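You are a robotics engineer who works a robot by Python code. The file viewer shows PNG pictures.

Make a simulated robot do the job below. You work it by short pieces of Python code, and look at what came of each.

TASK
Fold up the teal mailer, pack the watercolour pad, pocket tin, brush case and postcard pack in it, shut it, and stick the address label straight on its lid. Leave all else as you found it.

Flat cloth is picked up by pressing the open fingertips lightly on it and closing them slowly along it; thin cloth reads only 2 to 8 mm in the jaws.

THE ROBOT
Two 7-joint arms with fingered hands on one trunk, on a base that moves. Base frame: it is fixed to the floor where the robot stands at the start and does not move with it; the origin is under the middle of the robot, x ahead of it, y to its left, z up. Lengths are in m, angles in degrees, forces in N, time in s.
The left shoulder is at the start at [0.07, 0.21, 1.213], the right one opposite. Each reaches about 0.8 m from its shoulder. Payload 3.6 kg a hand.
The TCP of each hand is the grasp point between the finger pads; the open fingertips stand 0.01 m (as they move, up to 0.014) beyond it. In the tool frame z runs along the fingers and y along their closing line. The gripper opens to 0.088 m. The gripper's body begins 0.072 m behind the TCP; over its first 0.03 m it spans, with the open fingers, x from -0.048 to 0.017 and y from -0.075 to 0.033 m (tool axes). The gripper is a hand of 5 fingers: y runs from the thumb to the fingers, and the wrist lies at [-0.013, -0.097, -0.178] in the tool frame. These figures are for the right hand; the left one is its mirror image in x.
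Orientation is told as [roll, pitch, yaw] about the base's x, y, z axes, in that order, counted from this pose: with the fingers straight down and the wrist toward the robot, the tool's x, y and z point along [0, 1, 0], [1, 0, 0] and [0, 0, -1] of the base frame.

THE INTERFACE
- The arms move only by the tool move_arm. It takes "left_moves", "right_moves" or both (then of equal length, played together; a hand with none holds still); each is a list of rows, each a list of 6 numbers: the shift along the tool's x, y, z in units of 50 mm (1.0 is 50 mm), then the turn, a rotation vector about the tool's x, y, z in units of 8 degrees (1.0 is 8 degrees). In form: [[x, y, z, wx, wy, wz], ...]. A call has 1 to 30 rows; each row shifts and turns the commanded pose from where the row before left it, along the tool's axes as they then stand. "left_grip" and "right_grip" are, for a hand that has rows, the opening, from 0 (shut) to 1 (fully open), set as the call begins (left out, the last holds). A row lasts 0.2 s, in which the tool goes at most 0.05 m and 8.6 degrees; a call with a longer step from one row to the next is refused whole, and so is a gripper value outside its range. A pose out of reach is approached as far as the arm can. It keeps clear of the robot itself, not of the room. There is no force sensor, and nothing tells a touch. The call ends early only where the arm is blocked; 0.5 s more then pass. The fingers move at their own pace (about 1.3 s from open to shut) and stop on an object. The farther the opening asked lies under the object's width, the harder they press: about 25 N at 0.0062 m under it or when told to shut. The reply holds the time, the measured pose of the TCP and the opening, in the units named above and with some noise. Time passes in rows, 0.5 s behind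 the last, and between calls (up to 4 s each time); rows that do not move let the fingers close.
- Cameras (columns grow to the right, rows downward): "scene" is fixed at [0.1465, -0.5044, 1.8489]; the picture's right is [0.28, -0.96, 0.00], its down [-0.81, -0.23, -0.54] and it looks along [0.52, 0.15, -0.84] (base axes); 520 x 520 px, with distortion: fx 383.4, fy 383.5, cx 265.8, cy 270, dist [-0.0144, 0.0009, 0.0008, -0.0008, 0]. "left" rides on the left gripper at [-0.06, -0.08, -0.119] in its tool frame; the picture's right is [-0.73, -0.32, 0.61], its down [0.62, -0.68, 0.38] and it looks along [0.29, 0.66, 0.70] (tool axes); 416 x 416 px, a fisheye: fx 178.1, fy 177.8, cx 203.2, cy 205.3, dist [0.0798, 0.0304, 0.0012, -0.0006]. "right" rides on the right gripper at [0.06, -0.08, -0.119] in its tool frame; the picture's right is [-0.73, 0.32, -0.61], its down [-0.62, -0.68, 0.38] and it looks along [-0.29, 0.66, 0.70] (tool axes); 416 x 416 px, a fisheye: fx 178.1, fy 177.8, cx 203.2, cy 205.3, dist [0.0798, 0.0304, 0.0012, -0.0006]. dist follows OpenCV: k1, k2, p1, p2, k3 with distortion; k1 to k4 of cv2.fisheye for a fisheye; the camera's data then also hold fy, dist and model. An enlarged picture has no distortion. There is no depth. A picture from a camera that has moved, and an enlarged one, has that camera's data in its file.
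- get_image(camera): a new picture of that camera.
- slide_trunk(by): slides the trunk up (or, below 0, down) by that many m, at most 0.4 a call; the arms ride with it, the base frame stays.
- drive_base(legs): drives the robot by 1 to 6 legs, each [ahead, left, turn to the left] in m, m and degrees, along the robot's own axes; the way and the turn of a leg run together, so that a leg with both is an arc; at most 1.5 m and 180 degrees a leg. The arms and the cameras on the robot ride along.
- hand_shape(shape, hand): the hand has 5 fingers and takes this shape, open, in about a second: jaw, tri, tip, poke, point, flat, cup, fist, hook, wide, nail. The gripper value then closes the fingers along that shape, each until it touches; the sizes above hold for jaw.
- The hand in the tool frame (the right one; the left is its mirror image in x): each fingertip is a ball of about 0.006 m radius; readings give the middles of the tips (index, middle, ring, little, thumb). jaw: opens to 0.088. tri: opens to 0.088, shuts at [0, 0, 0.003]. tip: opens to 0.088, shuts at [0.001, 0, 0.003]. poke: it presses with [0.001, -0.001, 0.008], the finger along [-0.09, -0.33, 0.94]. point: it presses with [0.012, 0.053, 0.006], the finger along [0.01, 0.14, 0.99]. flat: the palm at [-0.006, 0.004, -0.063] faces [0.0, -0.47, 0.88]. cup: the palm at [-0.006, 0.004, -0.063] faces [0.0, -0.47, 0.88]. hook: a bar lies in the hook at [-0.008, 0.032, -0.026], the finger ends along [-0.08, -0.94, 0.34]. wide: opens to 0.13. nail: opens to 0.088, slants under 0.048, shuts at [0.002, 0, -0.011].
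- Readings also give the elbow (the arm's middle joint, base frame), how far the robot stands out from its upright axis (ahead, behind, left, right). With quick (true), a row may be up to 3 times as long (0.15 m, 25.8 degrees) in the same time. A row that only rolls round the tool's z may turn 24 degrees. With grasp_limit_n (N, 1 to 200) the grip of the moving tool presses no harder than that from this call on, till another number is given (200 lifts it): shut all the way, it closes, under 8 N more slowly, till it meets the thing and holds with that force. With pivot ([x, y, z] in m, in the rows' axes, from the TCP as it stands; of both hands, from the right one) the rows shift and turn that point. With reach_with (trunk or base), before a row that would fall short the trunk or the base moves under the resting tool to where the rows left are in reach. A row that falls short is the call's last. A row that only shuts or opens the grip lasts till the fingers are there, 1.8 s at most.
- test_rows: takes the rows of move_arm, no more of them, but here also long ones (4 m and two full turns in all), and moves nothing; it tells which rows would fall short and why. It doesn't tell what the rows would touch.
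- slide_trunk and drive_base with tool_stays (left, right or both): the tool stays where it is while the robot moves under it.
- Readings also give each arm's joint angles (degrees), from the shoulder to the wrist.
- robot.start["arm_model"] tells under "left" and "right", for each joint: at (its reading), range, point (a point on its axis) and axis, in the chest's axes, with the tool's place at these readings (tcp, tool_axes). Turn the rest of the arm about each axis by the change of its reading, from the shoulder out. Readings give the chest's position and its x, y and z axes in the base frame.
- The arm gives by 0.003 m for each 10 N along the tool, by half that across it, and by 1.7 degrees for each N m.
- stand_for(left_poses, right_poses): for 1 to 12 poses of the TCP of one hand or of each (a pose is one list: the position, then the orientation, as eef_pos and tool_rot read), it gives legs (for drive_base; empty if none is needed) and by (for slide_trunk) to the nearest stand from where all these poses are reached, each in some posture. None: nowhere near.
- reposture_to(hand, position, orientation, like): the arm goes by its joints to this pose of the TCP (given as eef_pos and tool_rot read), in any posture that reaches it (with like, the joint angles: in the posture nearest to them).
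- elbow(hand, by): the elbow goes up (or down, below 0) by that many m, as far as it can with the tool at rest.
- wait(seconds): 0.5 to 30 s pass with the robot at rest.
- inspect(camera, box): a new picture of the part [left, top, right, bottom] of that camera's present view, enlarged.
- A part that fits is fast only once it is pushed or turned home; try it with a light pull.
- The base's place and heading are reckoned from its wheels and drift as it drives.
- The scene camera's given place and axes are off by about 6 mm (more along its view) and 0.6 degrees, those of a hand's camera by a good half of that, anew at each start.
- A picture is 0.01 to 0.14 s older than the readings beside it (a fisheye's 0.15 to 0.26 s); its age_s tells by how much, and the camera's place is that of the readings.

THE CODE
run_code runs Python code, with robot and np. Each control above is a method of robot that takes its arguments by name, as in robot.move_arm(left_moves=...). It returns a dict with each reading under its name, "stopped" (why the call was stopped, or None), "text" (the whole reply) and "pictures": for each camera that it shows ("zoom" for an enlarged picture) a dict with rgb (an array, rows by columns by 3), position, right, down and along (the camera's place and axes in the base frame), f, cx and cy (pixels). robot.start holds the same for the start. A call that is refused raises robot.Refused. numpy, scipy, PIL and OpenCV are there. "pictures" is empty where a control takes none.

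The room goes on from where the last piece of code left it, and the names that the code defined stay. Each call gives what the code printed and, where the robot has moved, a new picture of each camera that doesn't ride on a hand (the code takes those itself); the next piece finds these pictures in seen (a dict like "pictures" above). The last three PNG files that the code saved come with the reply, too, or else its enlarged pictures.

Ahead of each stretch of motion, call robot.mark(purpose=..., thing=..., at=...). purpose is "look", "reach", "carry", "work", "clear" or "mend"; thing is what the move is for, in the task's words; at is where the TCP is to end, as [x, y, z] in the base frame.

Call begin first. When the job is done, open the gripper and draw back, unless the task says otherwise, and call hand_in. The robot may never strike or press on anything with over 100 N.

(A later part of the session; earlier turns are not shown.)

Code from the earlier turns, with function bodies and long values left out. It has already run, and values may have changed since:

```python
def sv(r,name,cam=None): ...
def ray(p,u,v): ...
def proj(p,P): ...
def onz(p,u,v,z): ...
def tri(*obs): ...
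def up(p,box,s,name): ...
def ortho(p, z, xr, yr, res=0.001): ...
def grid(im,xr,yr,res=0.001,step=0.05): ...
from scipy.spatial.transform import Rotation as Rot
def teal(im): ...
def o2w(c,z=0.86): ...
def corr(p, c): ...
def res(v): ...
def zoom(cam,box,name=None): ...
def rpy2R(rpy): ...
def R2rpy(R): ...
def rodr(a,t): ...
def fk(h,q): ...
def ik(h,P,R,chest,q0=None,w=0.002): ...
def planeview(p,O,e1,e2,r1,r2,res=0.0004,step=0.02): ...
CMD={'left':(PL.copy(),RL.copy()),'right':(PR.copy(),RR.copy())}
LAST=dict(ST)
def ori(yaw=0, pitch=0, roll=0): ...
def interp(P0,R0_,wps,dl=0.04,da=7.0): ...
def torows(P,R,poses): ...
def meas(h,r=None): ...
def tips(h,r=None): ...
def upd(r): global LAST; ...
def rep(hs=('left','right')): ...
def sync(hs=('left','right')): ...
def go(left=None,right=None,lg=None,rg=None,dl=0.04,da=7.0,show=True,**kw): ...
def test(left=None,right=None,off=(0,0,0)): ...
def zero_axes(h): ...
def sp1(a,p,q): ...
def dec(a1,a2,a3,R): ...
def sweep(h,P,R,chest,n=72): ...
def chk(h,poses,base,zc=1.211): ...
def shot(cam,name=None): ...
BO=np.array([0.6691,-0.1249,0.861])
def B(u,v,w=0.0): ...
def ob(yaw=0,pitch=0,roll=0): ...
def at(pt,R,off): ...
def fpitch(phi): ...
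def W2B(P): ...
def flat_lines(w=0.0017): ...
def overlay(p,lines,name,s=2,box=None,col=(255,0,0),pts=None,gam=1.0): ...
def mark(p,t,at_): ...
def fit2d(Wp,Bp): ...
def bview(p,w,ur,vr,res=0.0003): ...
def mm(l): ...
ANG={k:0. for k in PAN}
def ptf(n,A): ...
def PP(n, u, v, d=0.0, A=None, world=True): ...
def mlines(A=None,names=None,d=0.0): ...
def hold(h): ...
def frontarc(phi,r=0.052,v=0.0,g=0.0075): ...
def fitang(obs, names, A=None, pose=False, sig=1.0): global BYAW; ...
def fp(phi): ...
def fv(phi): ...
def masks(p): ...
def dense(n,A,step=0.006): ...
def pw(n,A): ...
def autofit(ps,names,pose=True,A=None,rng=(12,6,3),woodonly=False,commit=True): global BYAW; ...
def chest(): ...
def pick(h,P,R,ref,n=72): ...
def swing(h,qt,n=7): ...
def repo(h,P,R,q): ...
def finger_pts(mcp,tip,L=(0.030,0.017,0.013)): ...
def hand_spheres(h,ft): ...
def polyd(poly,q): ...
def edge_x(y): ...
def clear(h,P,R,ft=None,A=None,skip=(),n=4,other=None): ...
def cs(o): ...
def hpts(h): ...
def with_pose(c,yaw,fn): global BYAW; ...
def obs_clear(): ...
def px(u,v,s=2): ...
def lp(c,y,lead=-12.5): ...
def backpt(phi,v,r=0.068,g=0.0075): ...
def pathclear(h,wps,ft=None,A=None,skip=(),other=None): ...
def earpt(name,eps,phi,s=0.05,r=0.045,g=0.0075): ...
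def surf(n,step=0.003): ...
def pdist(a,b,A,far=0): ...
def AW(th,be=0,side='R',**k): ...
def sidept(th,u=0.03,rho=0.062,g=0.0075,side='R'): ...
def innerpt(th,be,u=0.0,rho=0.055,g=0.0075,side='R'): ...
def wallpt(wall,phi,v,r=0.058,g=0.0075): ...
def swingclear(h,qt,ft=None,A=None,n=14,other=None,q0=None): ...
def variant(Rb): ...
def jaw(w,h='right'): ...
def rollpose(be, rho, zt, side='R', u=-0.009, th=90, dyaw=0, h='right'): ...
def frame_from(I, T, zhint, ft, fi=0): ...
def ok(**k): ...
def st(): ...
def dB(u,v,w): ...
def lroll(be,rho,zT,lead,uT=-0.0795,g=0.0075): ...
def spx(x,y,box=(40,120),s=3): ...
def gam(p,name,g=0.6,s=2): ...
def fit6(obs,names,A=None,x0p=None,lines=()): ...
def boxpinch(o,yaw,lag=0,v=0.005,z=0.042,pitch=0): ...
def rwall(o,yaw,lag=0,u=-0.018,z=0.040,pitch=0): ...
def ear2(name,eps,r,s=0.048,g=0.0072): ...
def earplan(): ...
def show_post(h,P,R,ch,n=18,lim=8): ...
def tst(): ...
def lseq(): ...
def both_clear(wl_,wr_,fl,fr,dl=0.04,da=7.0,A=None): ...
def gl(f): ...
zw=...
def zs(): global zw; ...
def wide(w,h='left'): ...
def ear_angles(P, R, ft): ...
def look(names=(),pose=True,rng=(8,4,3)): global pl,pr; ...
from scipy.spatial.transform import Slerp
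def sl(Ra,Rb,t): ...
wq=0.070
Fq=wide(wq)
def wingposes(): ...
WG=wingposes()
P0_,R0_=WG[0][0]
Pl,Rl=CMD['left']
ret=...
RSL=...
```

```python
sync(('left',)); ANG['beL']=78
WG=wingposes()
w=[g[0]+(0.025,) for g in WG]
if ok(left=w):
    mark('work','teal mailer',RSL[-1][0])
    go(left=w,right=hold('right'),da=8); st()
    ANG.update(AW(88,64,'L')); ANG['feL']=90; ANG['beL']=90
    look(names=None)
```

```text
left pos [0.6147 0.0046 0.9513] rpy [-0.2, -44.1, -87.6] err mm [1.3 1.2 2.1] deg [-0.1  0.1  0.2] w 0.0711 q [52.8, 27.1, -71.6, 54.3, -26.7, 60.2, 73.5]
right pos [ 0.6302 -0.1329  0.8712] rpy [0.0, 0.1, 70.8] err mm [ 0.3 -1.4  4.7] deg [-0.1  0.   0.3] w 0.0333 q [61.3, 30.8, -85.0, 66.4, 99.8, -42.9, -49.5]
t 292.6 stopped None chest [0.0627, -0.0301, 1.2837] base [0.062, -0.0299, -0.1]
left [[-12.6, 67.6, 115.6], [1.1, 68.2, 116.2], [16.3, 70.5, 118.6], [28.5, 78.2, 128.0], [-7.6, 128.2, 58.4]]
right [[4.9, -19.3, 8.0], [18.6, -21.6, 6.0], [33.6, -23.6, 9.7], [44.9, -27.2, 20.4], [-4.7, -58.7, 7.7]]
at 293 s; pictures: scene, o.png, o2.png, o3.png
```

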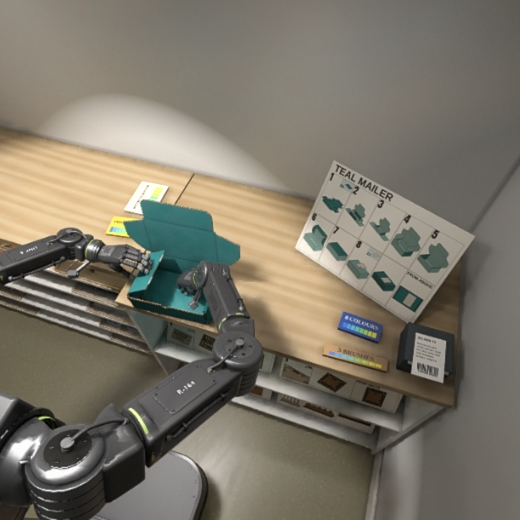

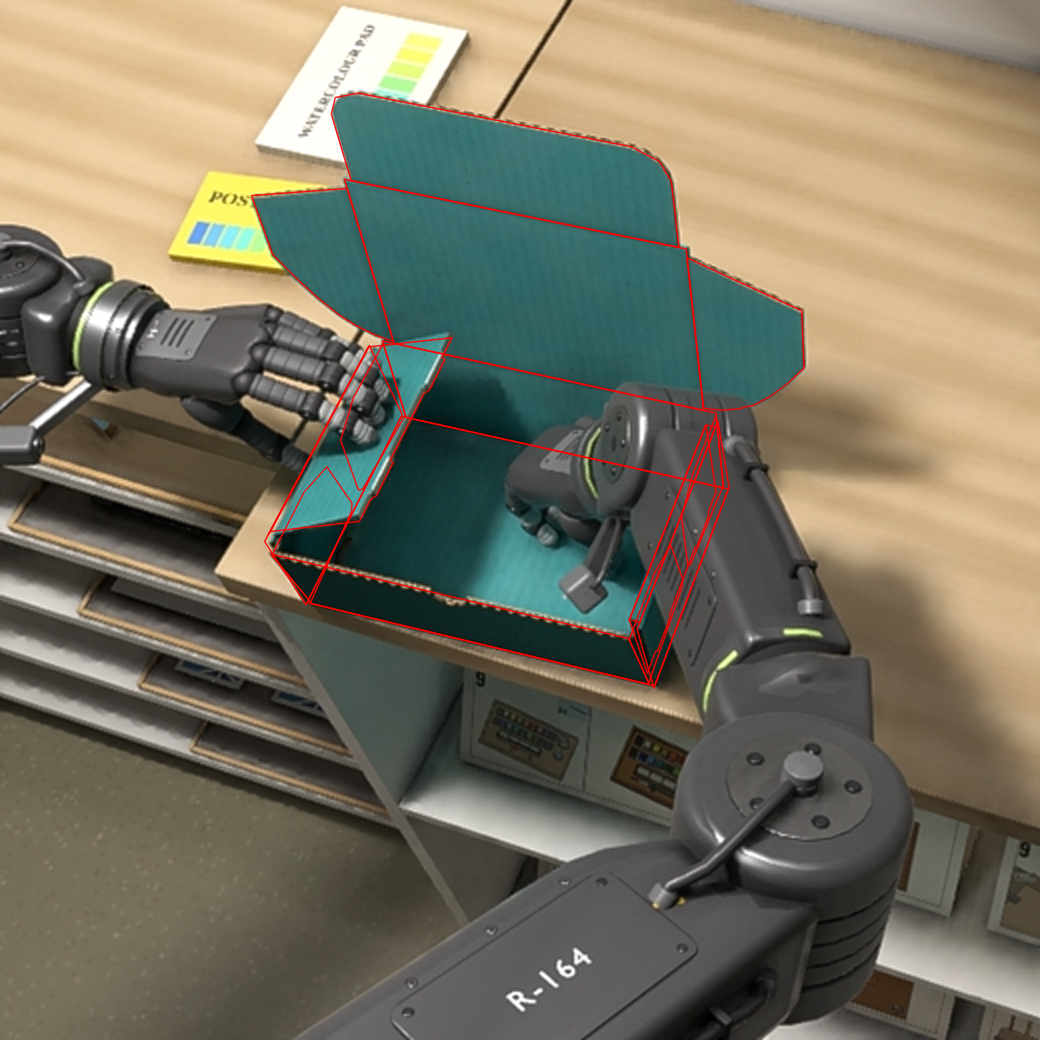

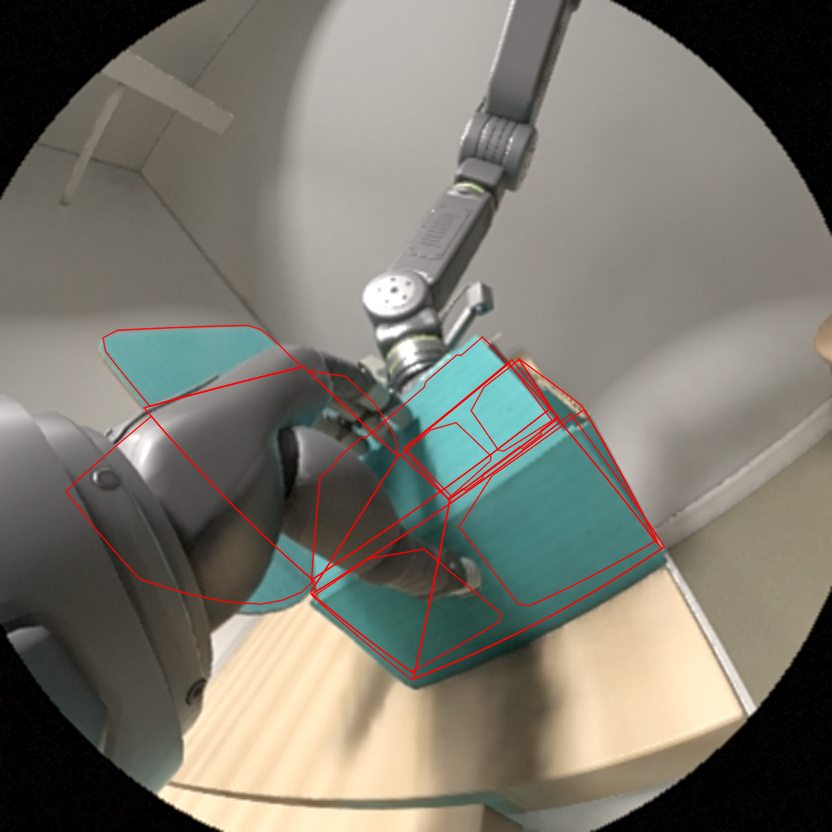

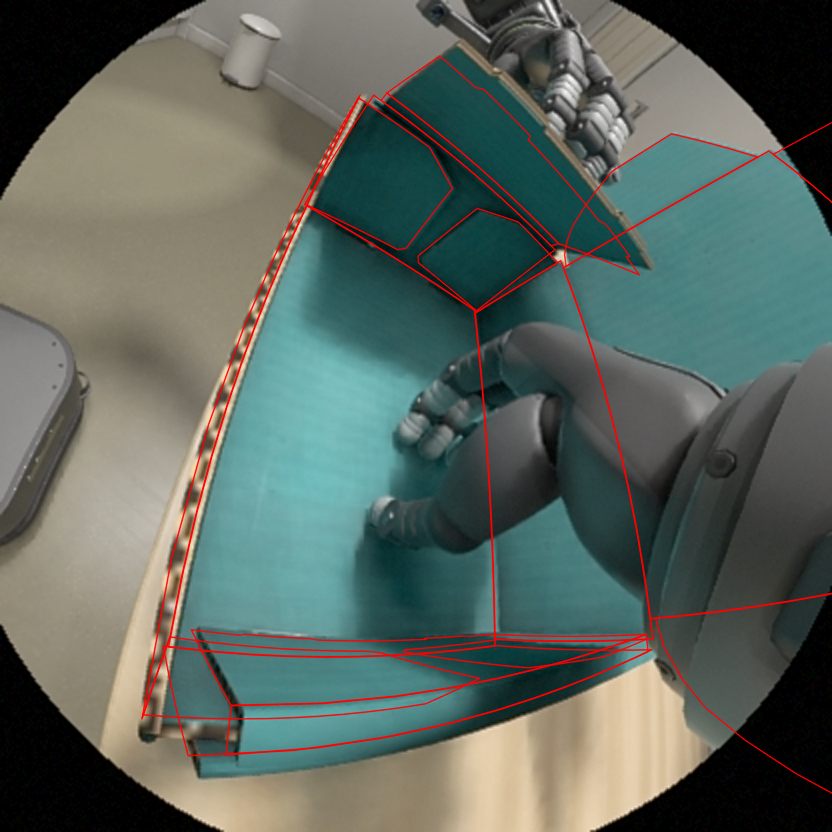

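```python
o_=dB(0,0.002,0)
go(left=[(RSL[0][0]+dB(0,0.0005,0),RSL[0][1],0.012)],right=hold('right'),show=False)
print(np.round((meas('left')[0]-CMD['left'][0])*1000,1)); st()
if abs((meas('left')[0]-CMD['left'][0])[2])<0.005:
    go(left=[(RSL[1][0]+o_,RSL[1][1],0.012),(RSL[2][0]+o_,RSL[2][1],0.012)],right=hold('right'),lg=0.043/0.13,grasp_limit_n=10); st()
    ANG.update(AW(90,135,'L')); look(names=())
```

```text
[1.7 1.4 2.8]
left [[-12.2, 58.4, 90.6], [2.0, 58.0, 91.4], [16.9, 60.5, 93.8], [29.1, 67.4, 103.8], [-6.7, 123.1, 38.6]]
right [[5.1, -19.7, 6.2], [18.6, -21.8, 6.0], [33.6, -24.0, 9.6], [44.9, -27.5, 20.3], [-4.8, -58.9, 7.7]]
left pos [0.6146 0.0024 0.908 ] rpy [-0.2, -15.6, -87.6] err mm [0.8 1.2 2.6] deg [-0.   0.2  0.4] w 0.0468 q [65.9, 26.4, -92.3, 62.1, -45.7, 45.1, 96.7]
right pos [ 0.6301 -0.1332  0.8713] rpy [0.2, 0.0, 70.7] err mm [ 0.2 -1.7  4.8] deg [0.1 0.2 0.2] w 0.0333 q [61.3, 30.8, -85.0, 66.5, 99.8, -42.9, -49.5]
t 295.4 stopped None chest [0.0623, -0.0299, 1.2836] base [0.062, -0.03, -0.1]
left [[-13.2, 65.6, 52.1], [0.9, 65.0, 51.7], [15.2, 66.2, 55.0], [27.2, 72.3, 64.4], [-7.6, 121.7, 37.9]]
right [[4.9, -19.8, 6.3], [18.5, -21.9, 6.1], [33.5, -24.0, 9.7], [44.8, -27.6, 20.4], [-4.9, -59.0, 7.8]]
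{} [ 0.6264 -0.0942  0.8615] 2.22 n 210 med 0.50
at 296 s; pictures: scene, o.png, o2.png, o3.png
```

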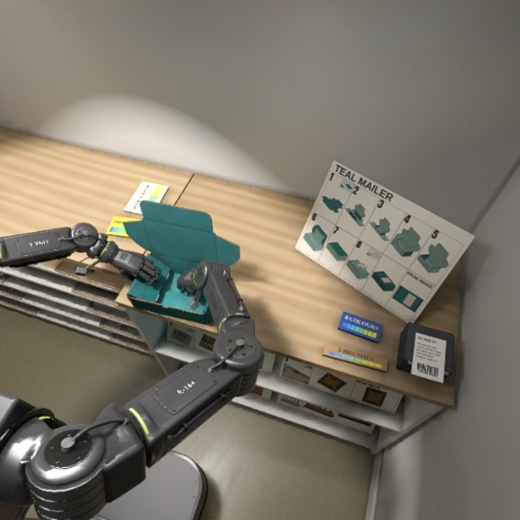

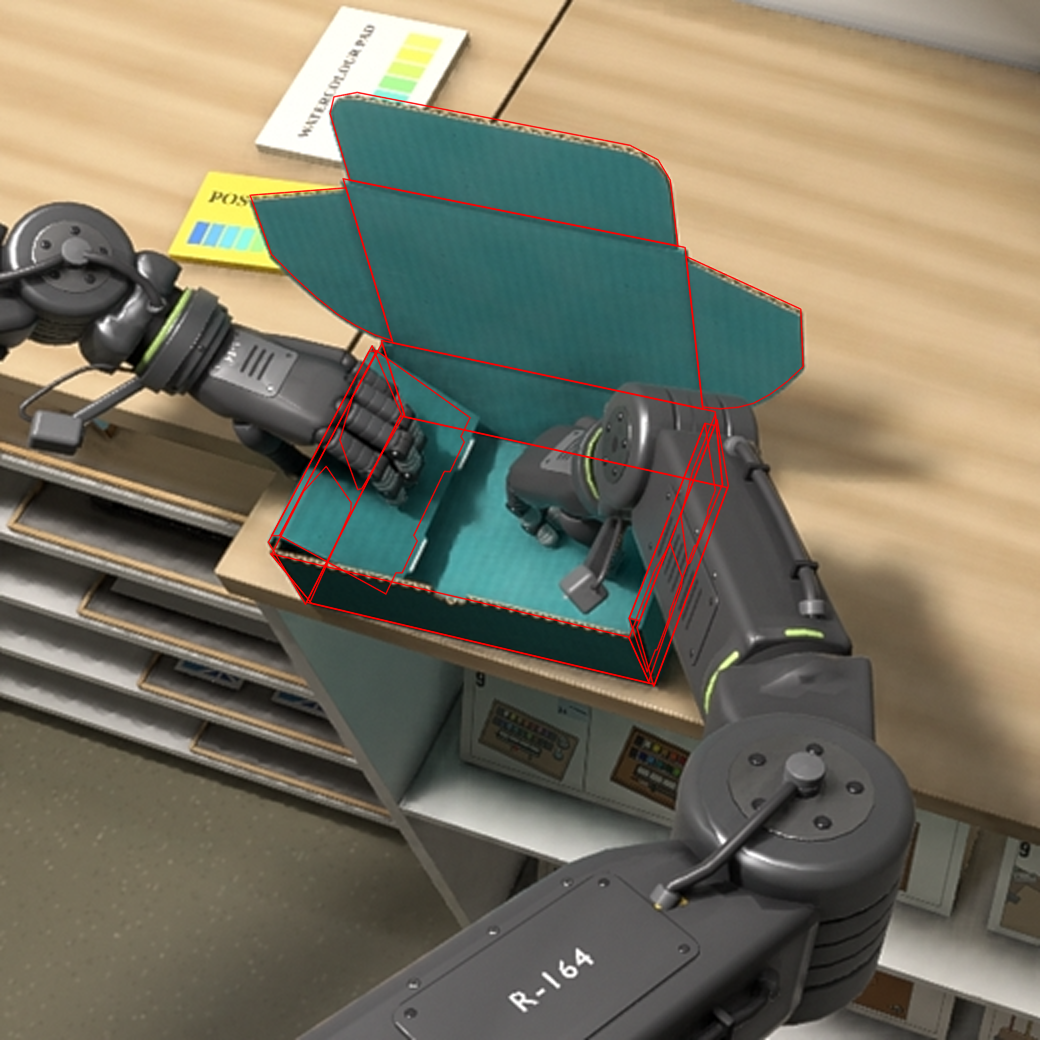

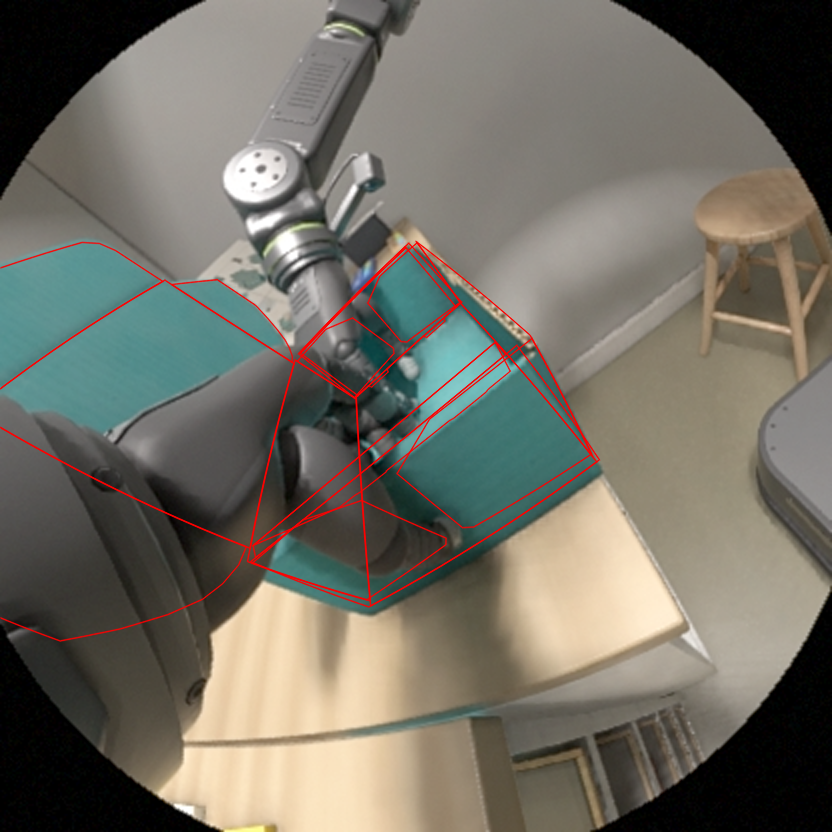

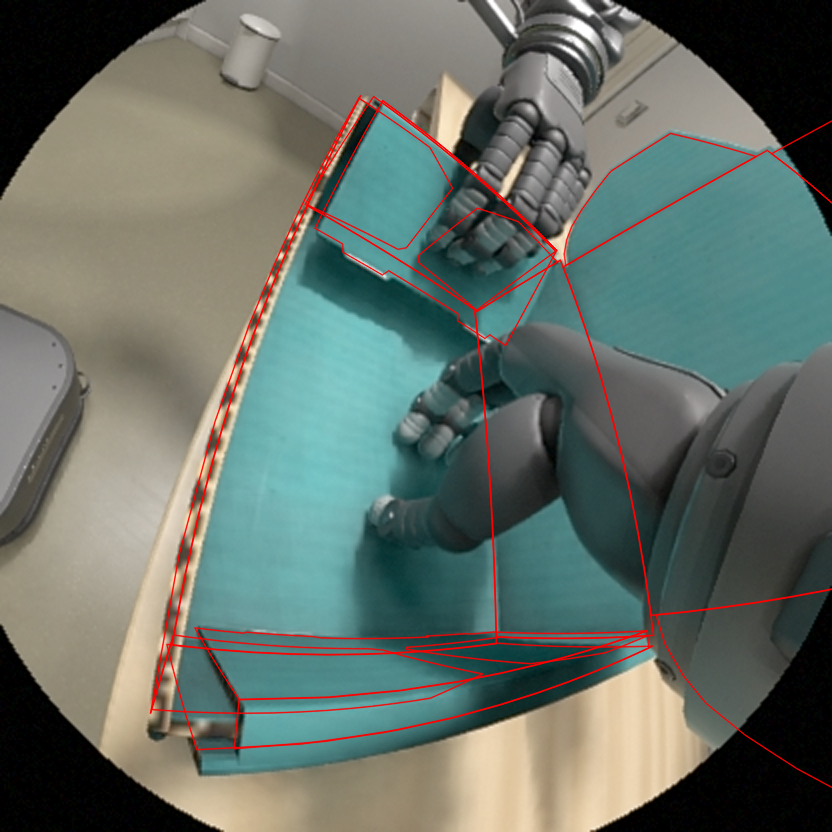

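```python
RSL=[rollpose(b,r,z,side='L') for b,r,z in ((90,0.052,0.036),(112,0.051,0.036),(135,0.050,0.033),(158,0.049,0.030),(180,0.049,0.029))]
e_=np.array([0,-0.0005,-0.002])
go(left=[(RSL[3][0]+e_+dB(0,0.001,0),RSL[3][1],0.007)],right=hold('right'),lg=0.026/0.13); st()
mid=(RSL[3][0]*0.4+RSL[4][0]*0.6+e_,sl(RSL[3][1],RSL[4][1],0.5))
go(left=[mid+(0.003,)],right=hold('right'),lg=0.0,grasp_limit_n=200); st(); print(LAST['left_fingertips'])
ANG.update(AW(90,170,'L')); look(names=()); zr=zoom('right',[130,20,310,200]); gam(zr,'zr.png',0.7)
```

```text
left pos [0.6153 0.0082 0.8966] rpy [0.0, -6.2, -87.7] err mm [1.8 1.2 1.5] deg [0.1 0.  0.1] w 0.0319 q [71.1, 24.4, -100.2, 63.1, -52.1, 43.1, 106.2]
right pos [ 0.6301 -0.1332  0.8713] rpy [0.2, 0.0, 70.6] err mm [ 0.2 -1.7  4.8] deg [0.1 0.2 0.1] w 0.0333 q [61.3, 30.8, -84.9, 66.4, 99.8, -42.9, -49.5]
t 297.0 stopped None chest [0.0622, -0.0296, 1.2836] base [0.062, -0.0299, -0.1]
left [[-12.2, 79.7, 34.3], [1.7, 79.8, 34.4], [16.0, 74.1, 38.3], [28.6, 82.8, 47.1], [-7.1, 118.9, 31.9]]
right [[4.9, -19.0, 6.9], [17.9, -22.6, 6.1], [32.9, -24.7, 9.7], [44.2, -28.4, 20.4], [-5.7, -59.6, 7.8]]
left pos [0.6156 0.0104 0.8964] rpy [-0.3, -0.4, -87.5] err mm [ 2.3 -0.6  3.9] deg [-0.4  0.3  0.3] w 0.0226 q [74.7, 22.4, -105.1, 63.5, -55.8, 42.9, 113.0]
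right pos [ 0.6301 -0.1331  0.8713] rpy [0.1, 0.0, 70.6] err mm [ 0.2 -1.6  4.8] deg [0.  0.1 0.1] w 0.0337 q [61.3, 30.8, -84.9, 66.4, 99.8, -42.9, -49.6]
t 298.3 stopped None chest [0.0611, -0.0301, 1.2837] base [0.062, -0.0299, -0.1]
left [[-13.5, 88.3, 32.3], [1.6, 87.1, 33.5], [16.5, 85.3, 34.9], [29.5, 90.1, 45.0], [-6.9, 117.0, 34.4]]
right [[4.1, -19.8, 7.5], [17.9, -22.5, 6.1], [32.9, -24.6, 9.8], [44.2, -28.2, 20.4], [-5.6, -59.5, 7.8]]
[[-0.0068, 0.0166, 0.0028], [0.0083, 0.0179, 0.0015], [0.0232, 0.0198, 0.0], [0.0362, 0.0151, -0.0102], [-0.0001, -0.0121, 0.0004]]
{} [ 0.6265 -0.0938  0.8615] 2.16 n 199 med 0.32
at 298 s; pictures: scene, o2.png, o3.png, zr.png
```

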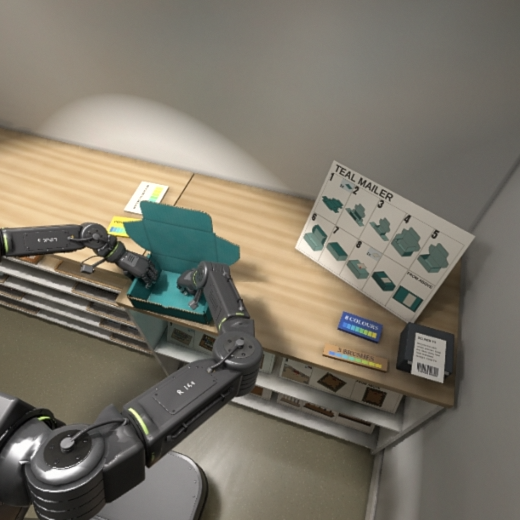

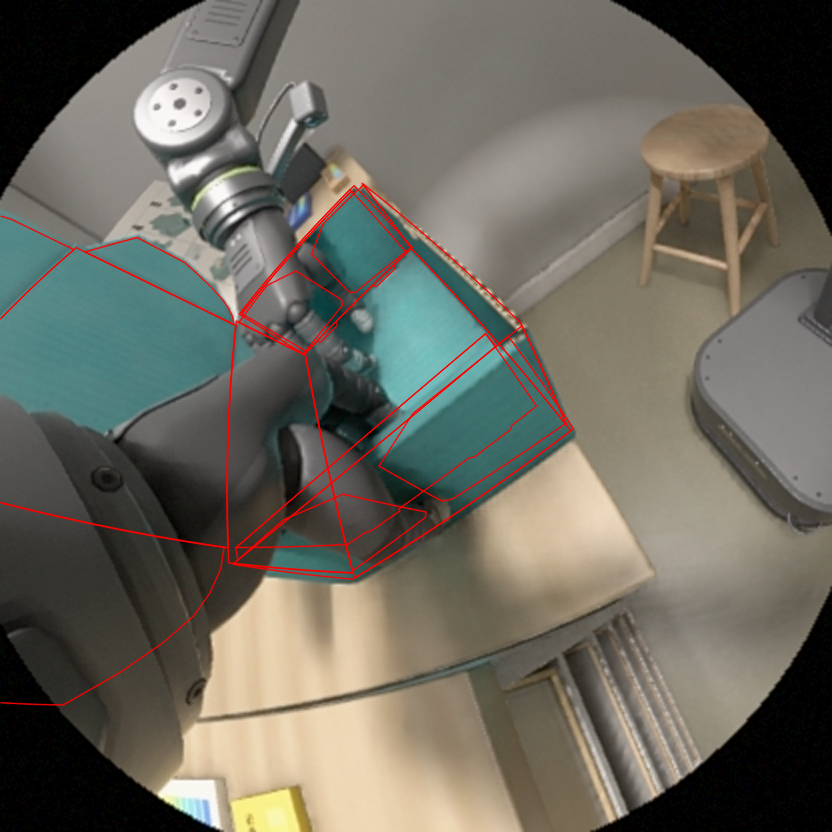

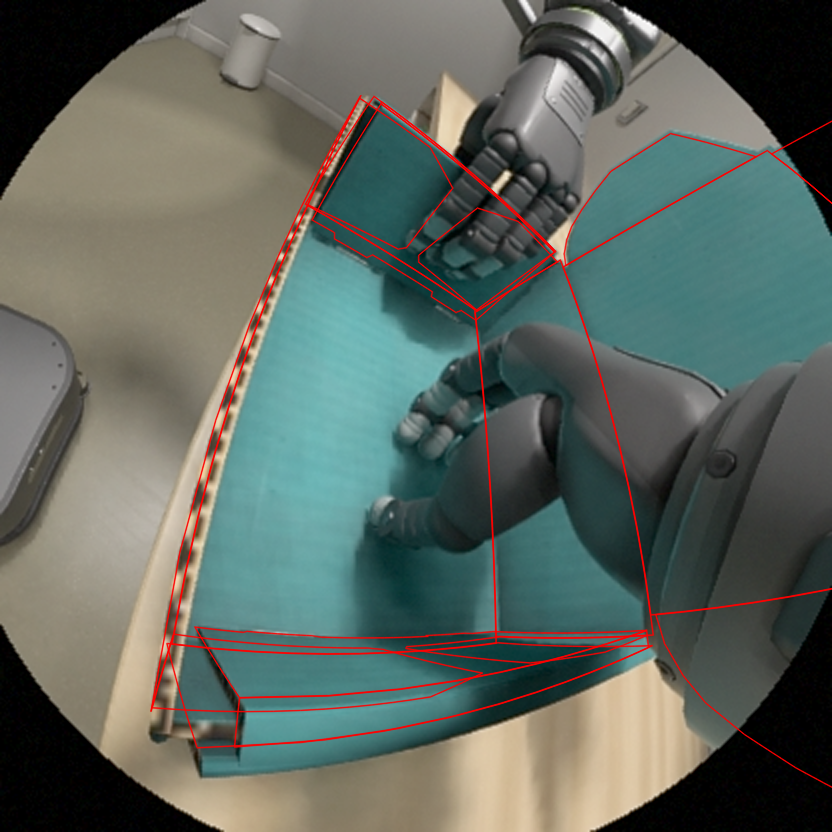

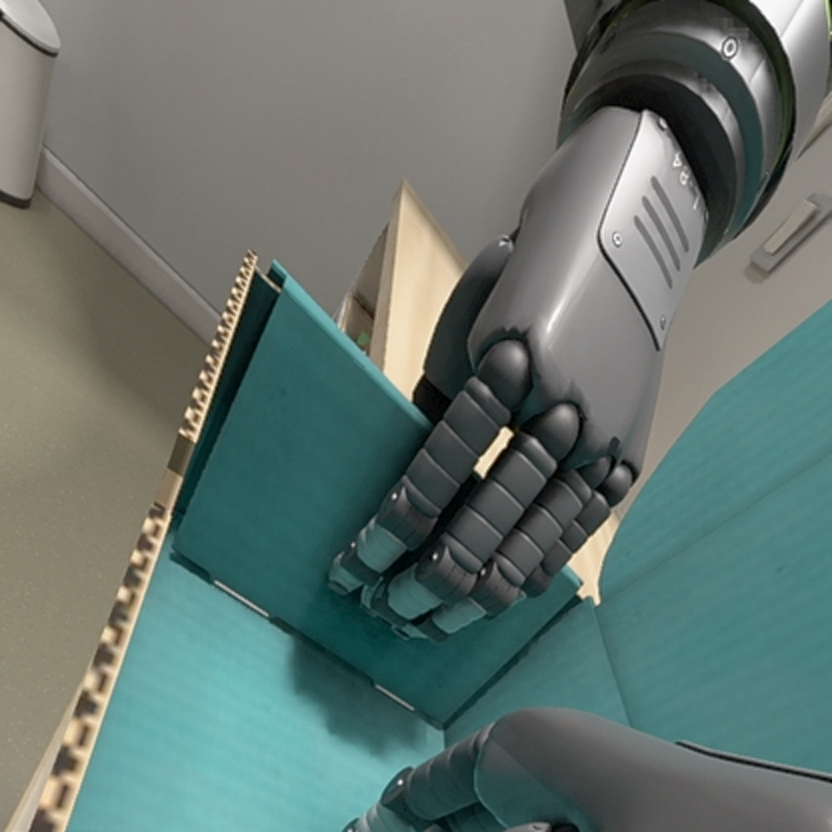

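```python
Pl,Rl=CMD['left']
go(left=[(Pl+dB(0,0.004,0.003),Rl,0.001)],right=hold('right')); st(); print(LAST['left_fingertips'])
zr=zoom('right',[130,20,310,200]); gam(zr,'zr.png',0.7)
```

```text
left pos [0.6138 0.0165 0.8962] rpy [-0.4, -0.3, -87.6] err mm [0.6 1.5 0.7] deg [-0.3  0.4  0.2] w 0.011 q [74.8, 23.2, -105.2, 64.1, -55.8, 43.2, 112.8]
right pos [ 0.6303 -0.133   0.8712] rpy [0.2, 0.0, 70.7] err mm [ 0.4 -1.5  4.7] deg [0.1 0.2 0.2] w 0.0335 q [61.3, 30.9, -85.0, 66.6, 99.7, -42.9, -49.4]
t 299.9 stopped None chest [0.0615, -0.0301, 1.2835] base [0.062, -0.0299, -0.1]
left [[-13.3, 100.7, 31.3], [0.4, 99.7, 33.4], [14.5, 98.3, 36.4], [27.7, 98.8, 44.8], [-8.4, 117.0, 34.9]]
right [[4.2, -20.1, 7.4], [18.1, -22.8, 6.0], [33.0, -24.9, 9.6], [44.4, -28.5, 20.3], [-5.4, -59.8, 7.7]]
[[-0.0048, 0.0099, 0.0035], [0.0089, 0.011, 0.0013], [0.023, 0.0125, -0.0018], [0.0361, 0.0121, -0.0103], [0.0001, -0.0063, -0.0002]]
at 300 s; pictures: scene, zr.png
```

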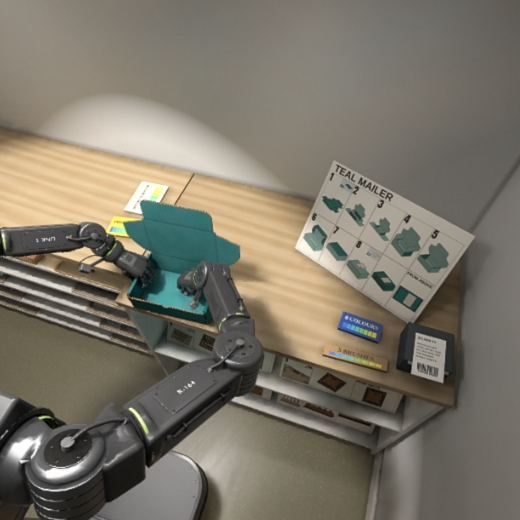

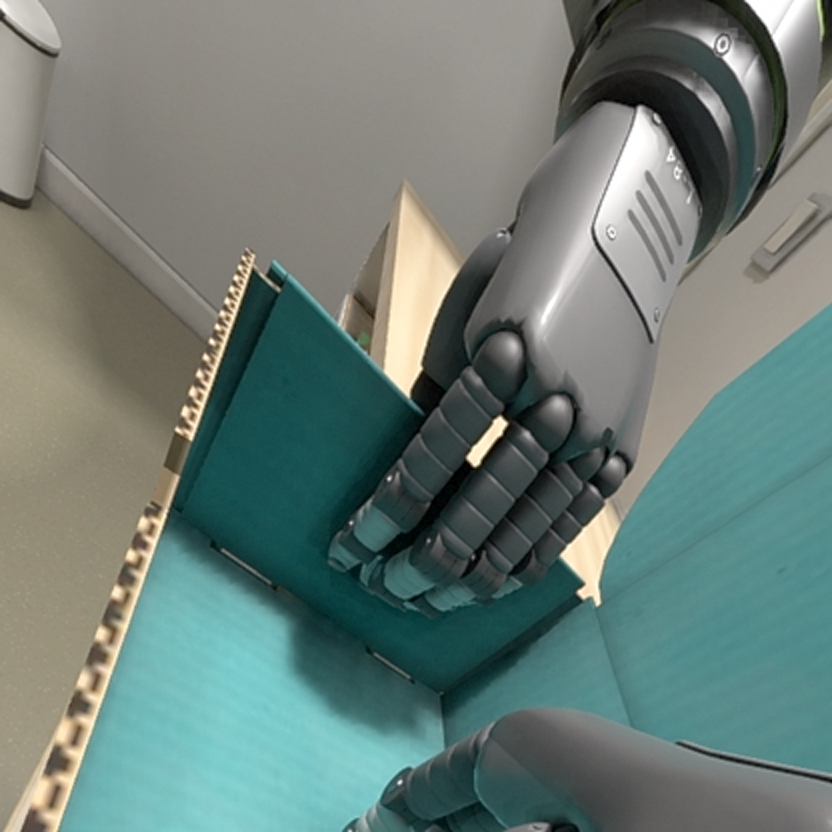

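```python
zr=zoom('right',[165,110,245,190]); gam(zr,'zr.png',0.6)
zp=zoom('scene',[95,170,185,260],'zp.png'); zt=zoom('scene',[310,285,470,400],'zt.png')
```

```text
at 300 s; pictures: zr.png, zp.png, zt.png
```

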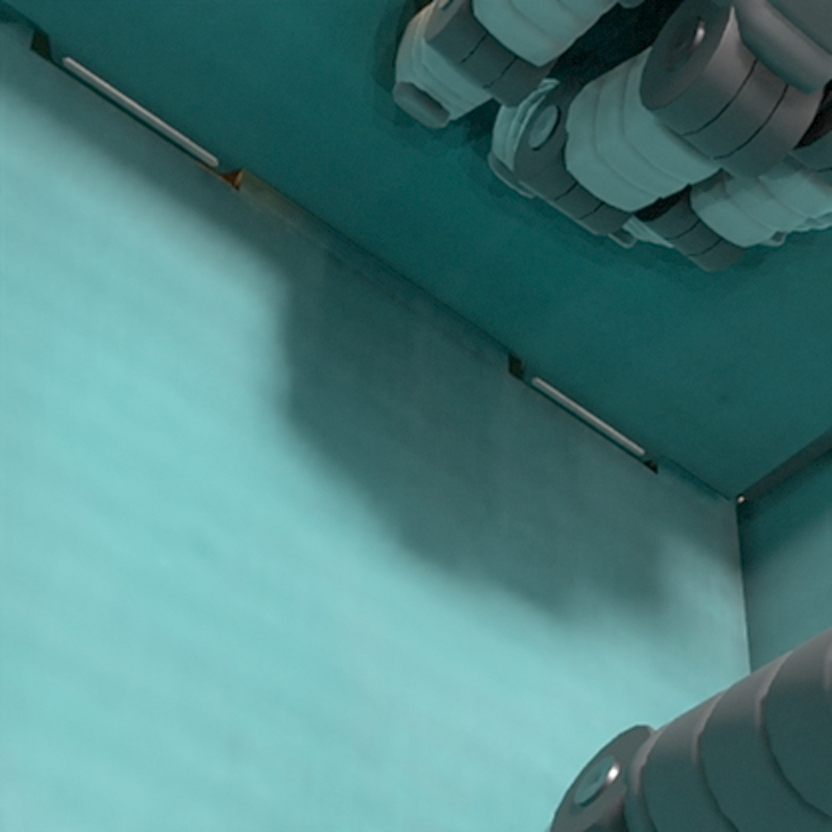

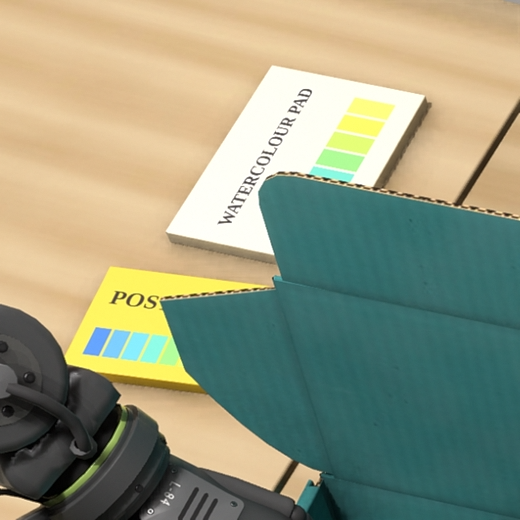

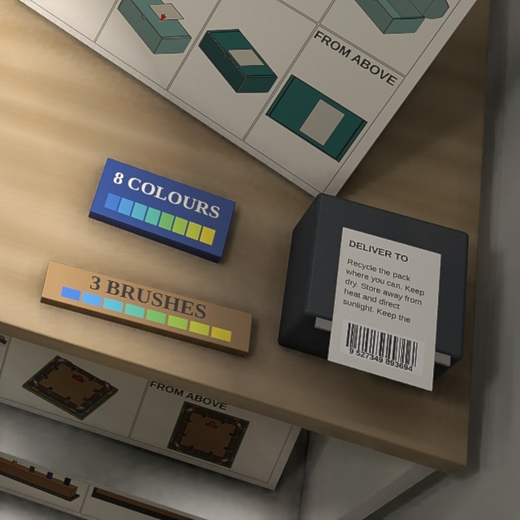

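```python
def best(h,P,R,ch):
    s=[x for x in sweep(h,P,R,np.array(ch),36) if x[1][1]<100 and x[1][2]<40]
    if not s: return 'NONE'
    s.sort(key=lambda x:-x[0]); out=[]
    for sg in (-1,1):
        c=[x for x in s if x[1][5]*sg>0]
        if c: out.append('mg %.0f %s e%s'%(c[0][0],np.round(c[0][1]).astype(int).tolist(),np.round(c[0][2],2)))
    return ' | '.join(out)
bx=(0.745,-0.09)
for ch in ((0.31,-0.0,1.12),(0.31,-0.0,1.2)):
    print('chest',ch)
    for nm,h,P,R in (('pad','left',(0.94,0.17,0.864),ori(-88,0,0)),('pad r8','left',(0.94,0.17,0.864),ori(-88,0,8)),('pad pl','left',(bx[0],bx[1],0.87),ori(0,0,0)),('pad up','left',(bx[0]-0.02,bx[1],0.97),ori(0,0,0)),
                     ('post','left',(0.812,0.18,0.871),ori(8,0,0)),('tin','right',(0.667,-0.62,0.873),ori(-5,0,0)),('brush','right',(0.577,-0.62,0.872),ori(0,0,0)),('tin pl','right',(bx[0]+0.02,bx[1],0.885),ori(0,0,0)),('br pl','right',(bx[0]-0.035,bx[1],0.885),ori(0,0,0))):
        print('  ',nm,best(h,P,R,ch))
print(robot.stand_for(left_poses=[[0.94,0.17,0.864,0,0,-88]])['text'])
```

```text
chest (0.31, -0.0, 1.12)
   pad mg 14 [91, 24, -116, 42, 148, -67, -86] e[0.67 0.31 1.11] | mg 15 [94, 22, -126, 42, -21, 66, 90] e[0.67 0.31 1.12]
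   pad r8 mg 23 [89, 32, -105, 56, 134, -58, -82] e[0.65 0.35 1.11] | mg 26 [94, 30, -117, 56, -35, 55, 93] e[0.66 0.35 1.13]
   pad pl mg 15 [112, -5, -122, 107, 65, -66, 122] e[0.66 0.16 1.22] | mg 15 [112, -5, -122, 107, -115, 66, -58] e[0.66 0.16 1.22]
   pad up mg 17 [135, -6, -120, 112, 86, -58, 117] e[0.6  0.16 1.32] | mg 17 [135, -6, -120, 112, -94, 58, -63] e[0.6  0.16 1.32]
   post mg 15 [113, 44, -132, 121, 49, -60, 101] e[0.6  0.41 1.19] | mg 15 [113, 44, -132, 121, -131, 60, -79] e[0.6  0.41 1.19]
   tin NONE
   brush NONE
   tin pl mg 16 [116, 30, -131, 128, 50, -62, 112] e[ 0.63 -0.34  1.23] | mg 16 [116, 30, -131, 128, -130, 62, -68] e[ 0.63 -0.34  1.23]
   br pl mg 5 [124, 24, -138, 139, 48, -62, 127] e[ 0.63 -0.31  1.27] | mg 5 [124, 24, -138, 139, -132, 62, -53] e[ 0.63 -0.31  1.27]
chest (0.31, -0.0, 1.2)
   pad mg 13 [80, 17, -114, 26, 150, -68, -96] e[0.67 0.28 1.13] | mg 14 [82, 16, -125, 26, -19, 67, 82] e[0.67 0.27 1.14]
   pad r8 mg 26 [79, 28, -104, 47, 136, -55, -91] e[0.66 0.33 1.14] | mg 29 [83, 26, -115, 47, -33, 52, 85] e[0.66 0.32 1.15]
   pad pl mg 14 [99, -8, -127, 101, 54, -67, 126] e[0.68 0.15 1.23] | mg 14 [99, -8, -127, 101, -126, 67, -54] e[0.68 0.15 1.23]
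   pad up mg 13 [122, -10, -125, 111, 72, -60, 127] e[0.64 0.14 1.35] | mg 13 [122, -10, -125, 111, -108, 60, -53] e[0.64 0.14 1.35]
   post mg 17 [89, 46, -119, 115, 35, -64, 99] e[0.61 0.42 1.18] | mg 17 [89, 46, -119, 115, -145, 64, -81] e[0.61 0.42 1.18]
   tin mg 26 [-33, 58, 40, 85, 78, -55, -24] e[ 0.32 -0.48  1.07] | mg 16 [-33, 58, 40, 85, -102, 55, 156] e[ 0.32 -0.48  1.07]
   brush NONE
   tin pl mg 14 [102, 28, -133, 123, 37, -64, 117] e[ 0.66 -0.33  1.24] | mg 14 [102, 28, -133, 123, -143, 64, -63] e[ 0.66 -0.33  1.24]
   br pl mg 9 [101, 28, -134, 133, 32, -72, 124] e[ 0.66 -0.33  1.24] | mg 9 [101, 28, -134, 133, -148, 72, -56] e[ 0.66 -0.33  1.24]
legs: [[0.225, 0.225, 0.0], [0.0, 0.0, -60.0]]
by: -0.1
at 300 s; pictures: scene
```

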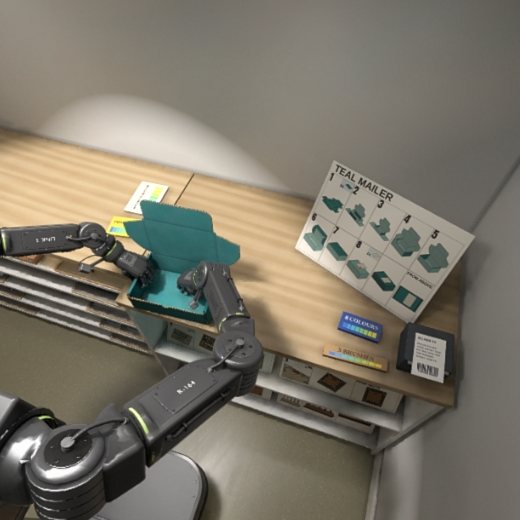

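```python
ANG.update(AW(90,180,'L'))
Pr,Rr=meas('right')
wR=[(Pr+[0,0,0.095],Rr),(np.array([0.53,-0.28,1.02]),ori(25,0,0)),(np.array([0.50,-0.38,1.06]),ori(5,-5,0))]
print(pathclear('right',wR,jaw(0.035),other=meas('left')), pathclear('right',wR[:1],jaw(0.035)))
for P,R in interp(*wR[0],wR[1:],0.03,7): print(cs(clear('right',P,R,jaw(0.07),n=1)),end=' | ')
if ok(right=wR):
    mark('clear','teal mailer',wR[-1][0])
    go(right=wR,left=hold('left')); st()
    look(names=('back',))
```

```text
base/mid6:3 at 0/41 base/mid6:3 at 0/10
stripR/th4:28 | sideR/th4:34 | sideR/th4:46 | stripR/mid6:49 | sideR/idx6:57 | stripR/idx6:69 | sideR/idx6:86 | sideR/idx6:111 | sideR/idx6:139 | sideR/idx6:168 | table/mid6:193 | left pos [0.6145 0.0162 0.8987] rpy [-0.4, -0.2, -87.6] err mm [1.3 1.2 3.2] deg [-0.2  0.4  0.2] w 0.0105 q [75.0, 23.6, -105.3, 64.9, -56.0, 42.9, 113.2]
right pos [ 0.4987 -0.3804  1.0608] rpy [0.0, -4.8, 5.1] err mm [-1.3 -0.4  0.8] deg [-0.   0.2  0.1] w 0.0349 q [70.7, 94.1, -82.7, 129.8, 54.8, -46.3, 44.8]
t 304.0 stopped None chest [0.0656, -0.0313, 1.2851] base [0.062, -0.0299, -0.1]
left [[-12.0, 99.1, 34.5], [0.8, 99.2, 36.6], [14.8, 100.4, 38.8], [27.7, 101.7, 48.3], [-8.2, 115.8, 35.9]]
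right [[-115.1, -275.1, 197.4], [-114.9, -289.7, 198.0], [-112.7, -303.6, 201.4], [-112.2, -315.4, 212.1], [-162.3, -283.7, 194.8]]
{'back': 85.1} [ 0.6337 -0.095   0.8615] 5.61 n 291 med 0.28
at 304 s; pictures: scene, o.png, o2.png, o3.png
```

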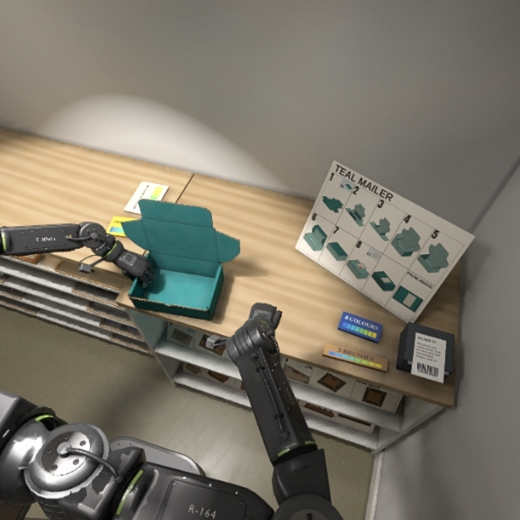

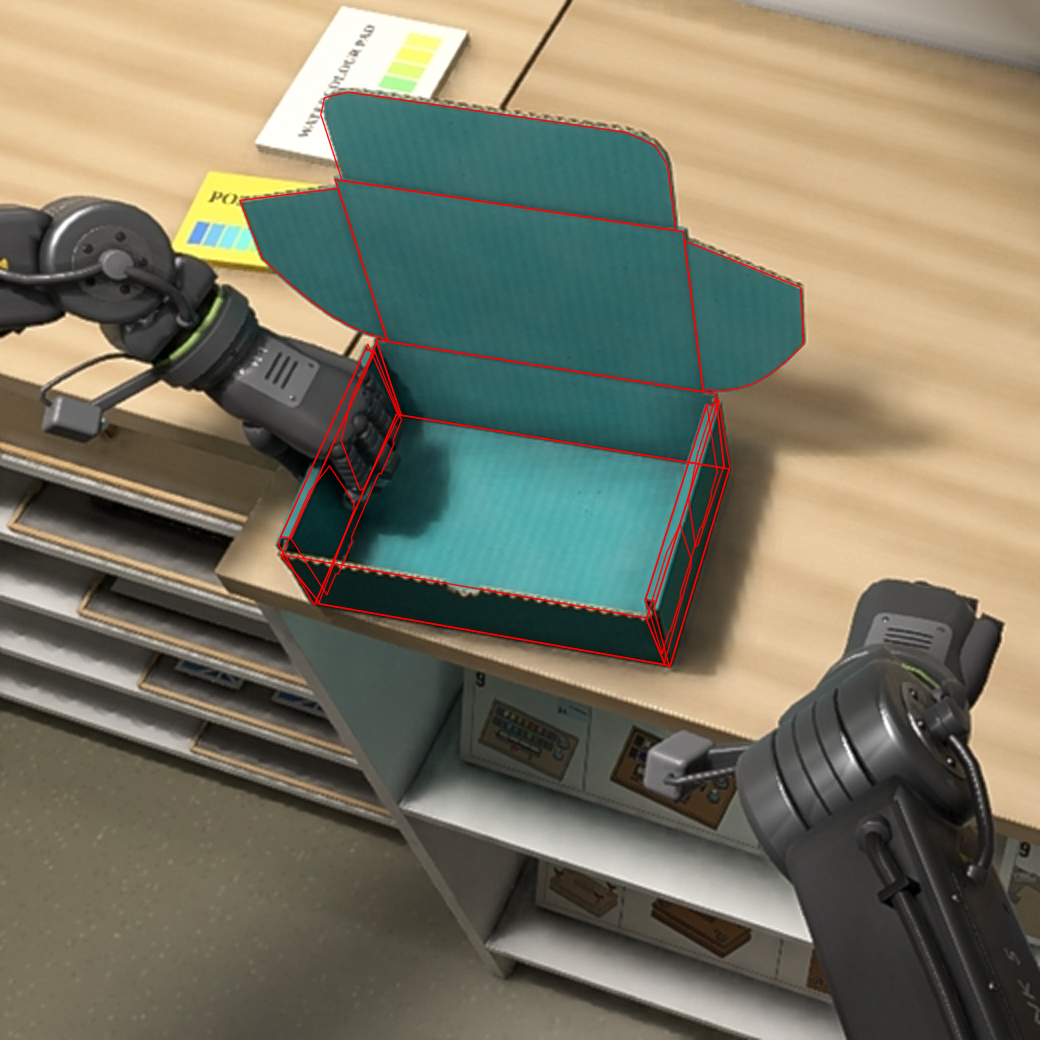

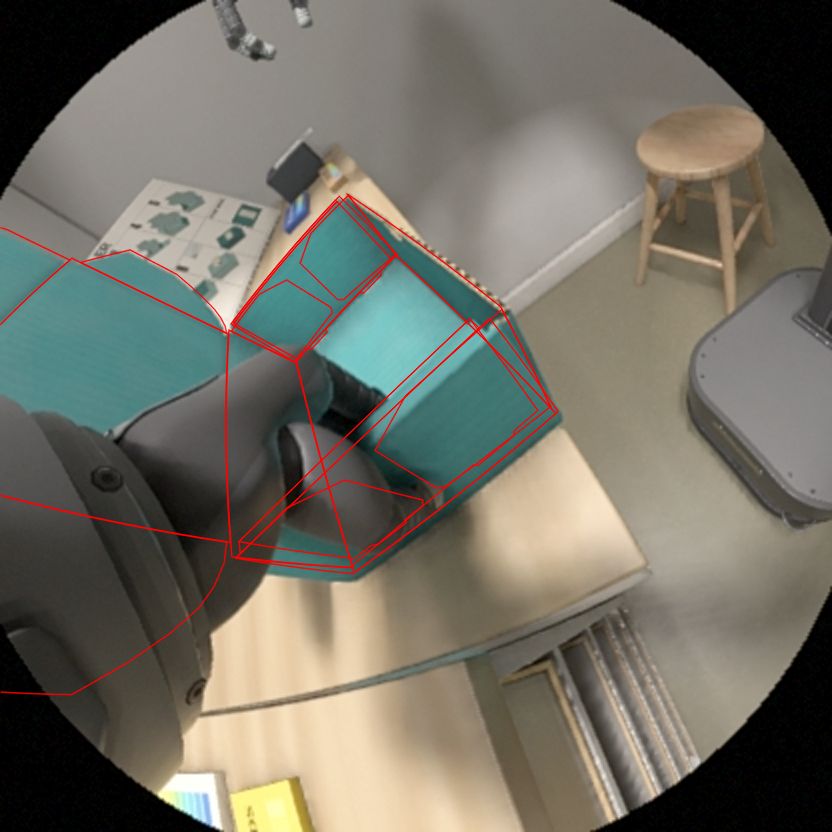

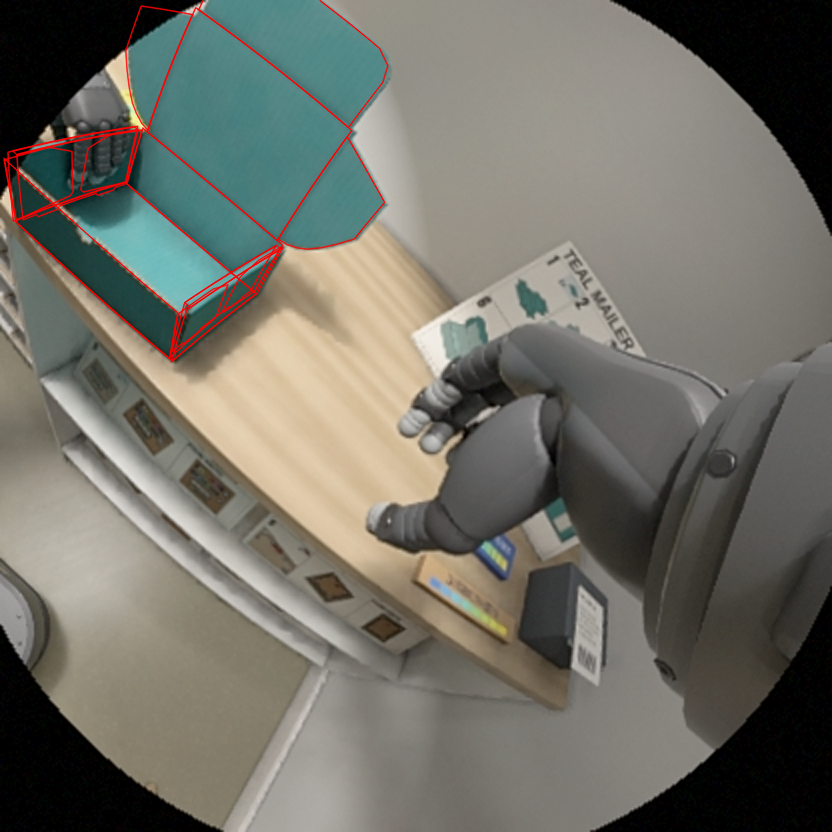

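```python
zlabR=zoom('right',[195,250,315,370]); gam(zlabR,'zlabR.png',0.8)
zlabS=zoom('scene',[385,305,470,390]); gam(zlabS,'zlabS.png',0.8)
mark('carry','teal mailer',meas('left')[0]+[0.085,0,0])
r=upd(robot.drive_base(legs=[[0.085,0.0,0.0]])); sync(); rep()
BO[0]+=0.085
zs(); autofit([zw],['back'],rng=(20,12,6,3)); overlay(zw,mlines(ANG),'o.png',2); st()
```

```text
left pos [0.7027 0.0164 0.897 ] rpy [-0.4, -0.2, -87.6] err mm [0. 0. 0.] deg [0. 0. 0.] w 0.0082 q [75.0, 23.6, -105.3, 64.7, -55.9, 43.0, 113.1]
right pos [ 0.5883 -0.381   1.0607] rpy [-0.1, -4.5, 5.1] err mm [0. 0. 0.] deg [0. 0. 0.] w 0.0349 q [70.7, 94.1, -82.7, 129.8, 54.8, -46.3, 44.7]
t 306.1 stopped None chest [0.1528, -0.0316, 1.2844] base [0.1504, -0.0303, -0.1]
{'back': 85.3} [ 0.7242 -0.0938  0.8615] 7.35 n 256 med 0.27
left [[-12.2, 101.2, 32.6], [0.6, 101.1, 34.9], [14.4, 100.1, 37.1], [26.4, 99.9, 46.8], [-7.1, 117.5, 34.2]]
right [[-147.7, -263.1, 197.1], [-148.8, -277.7, 197.8], [-147.9, -291.7, 201.2], [-148.4, -303.5, 211.9], [-195.4, -267.4, 194.8]]
at 306 s; pictures: scene, zlabR.png, zlabS.png, o.png
```

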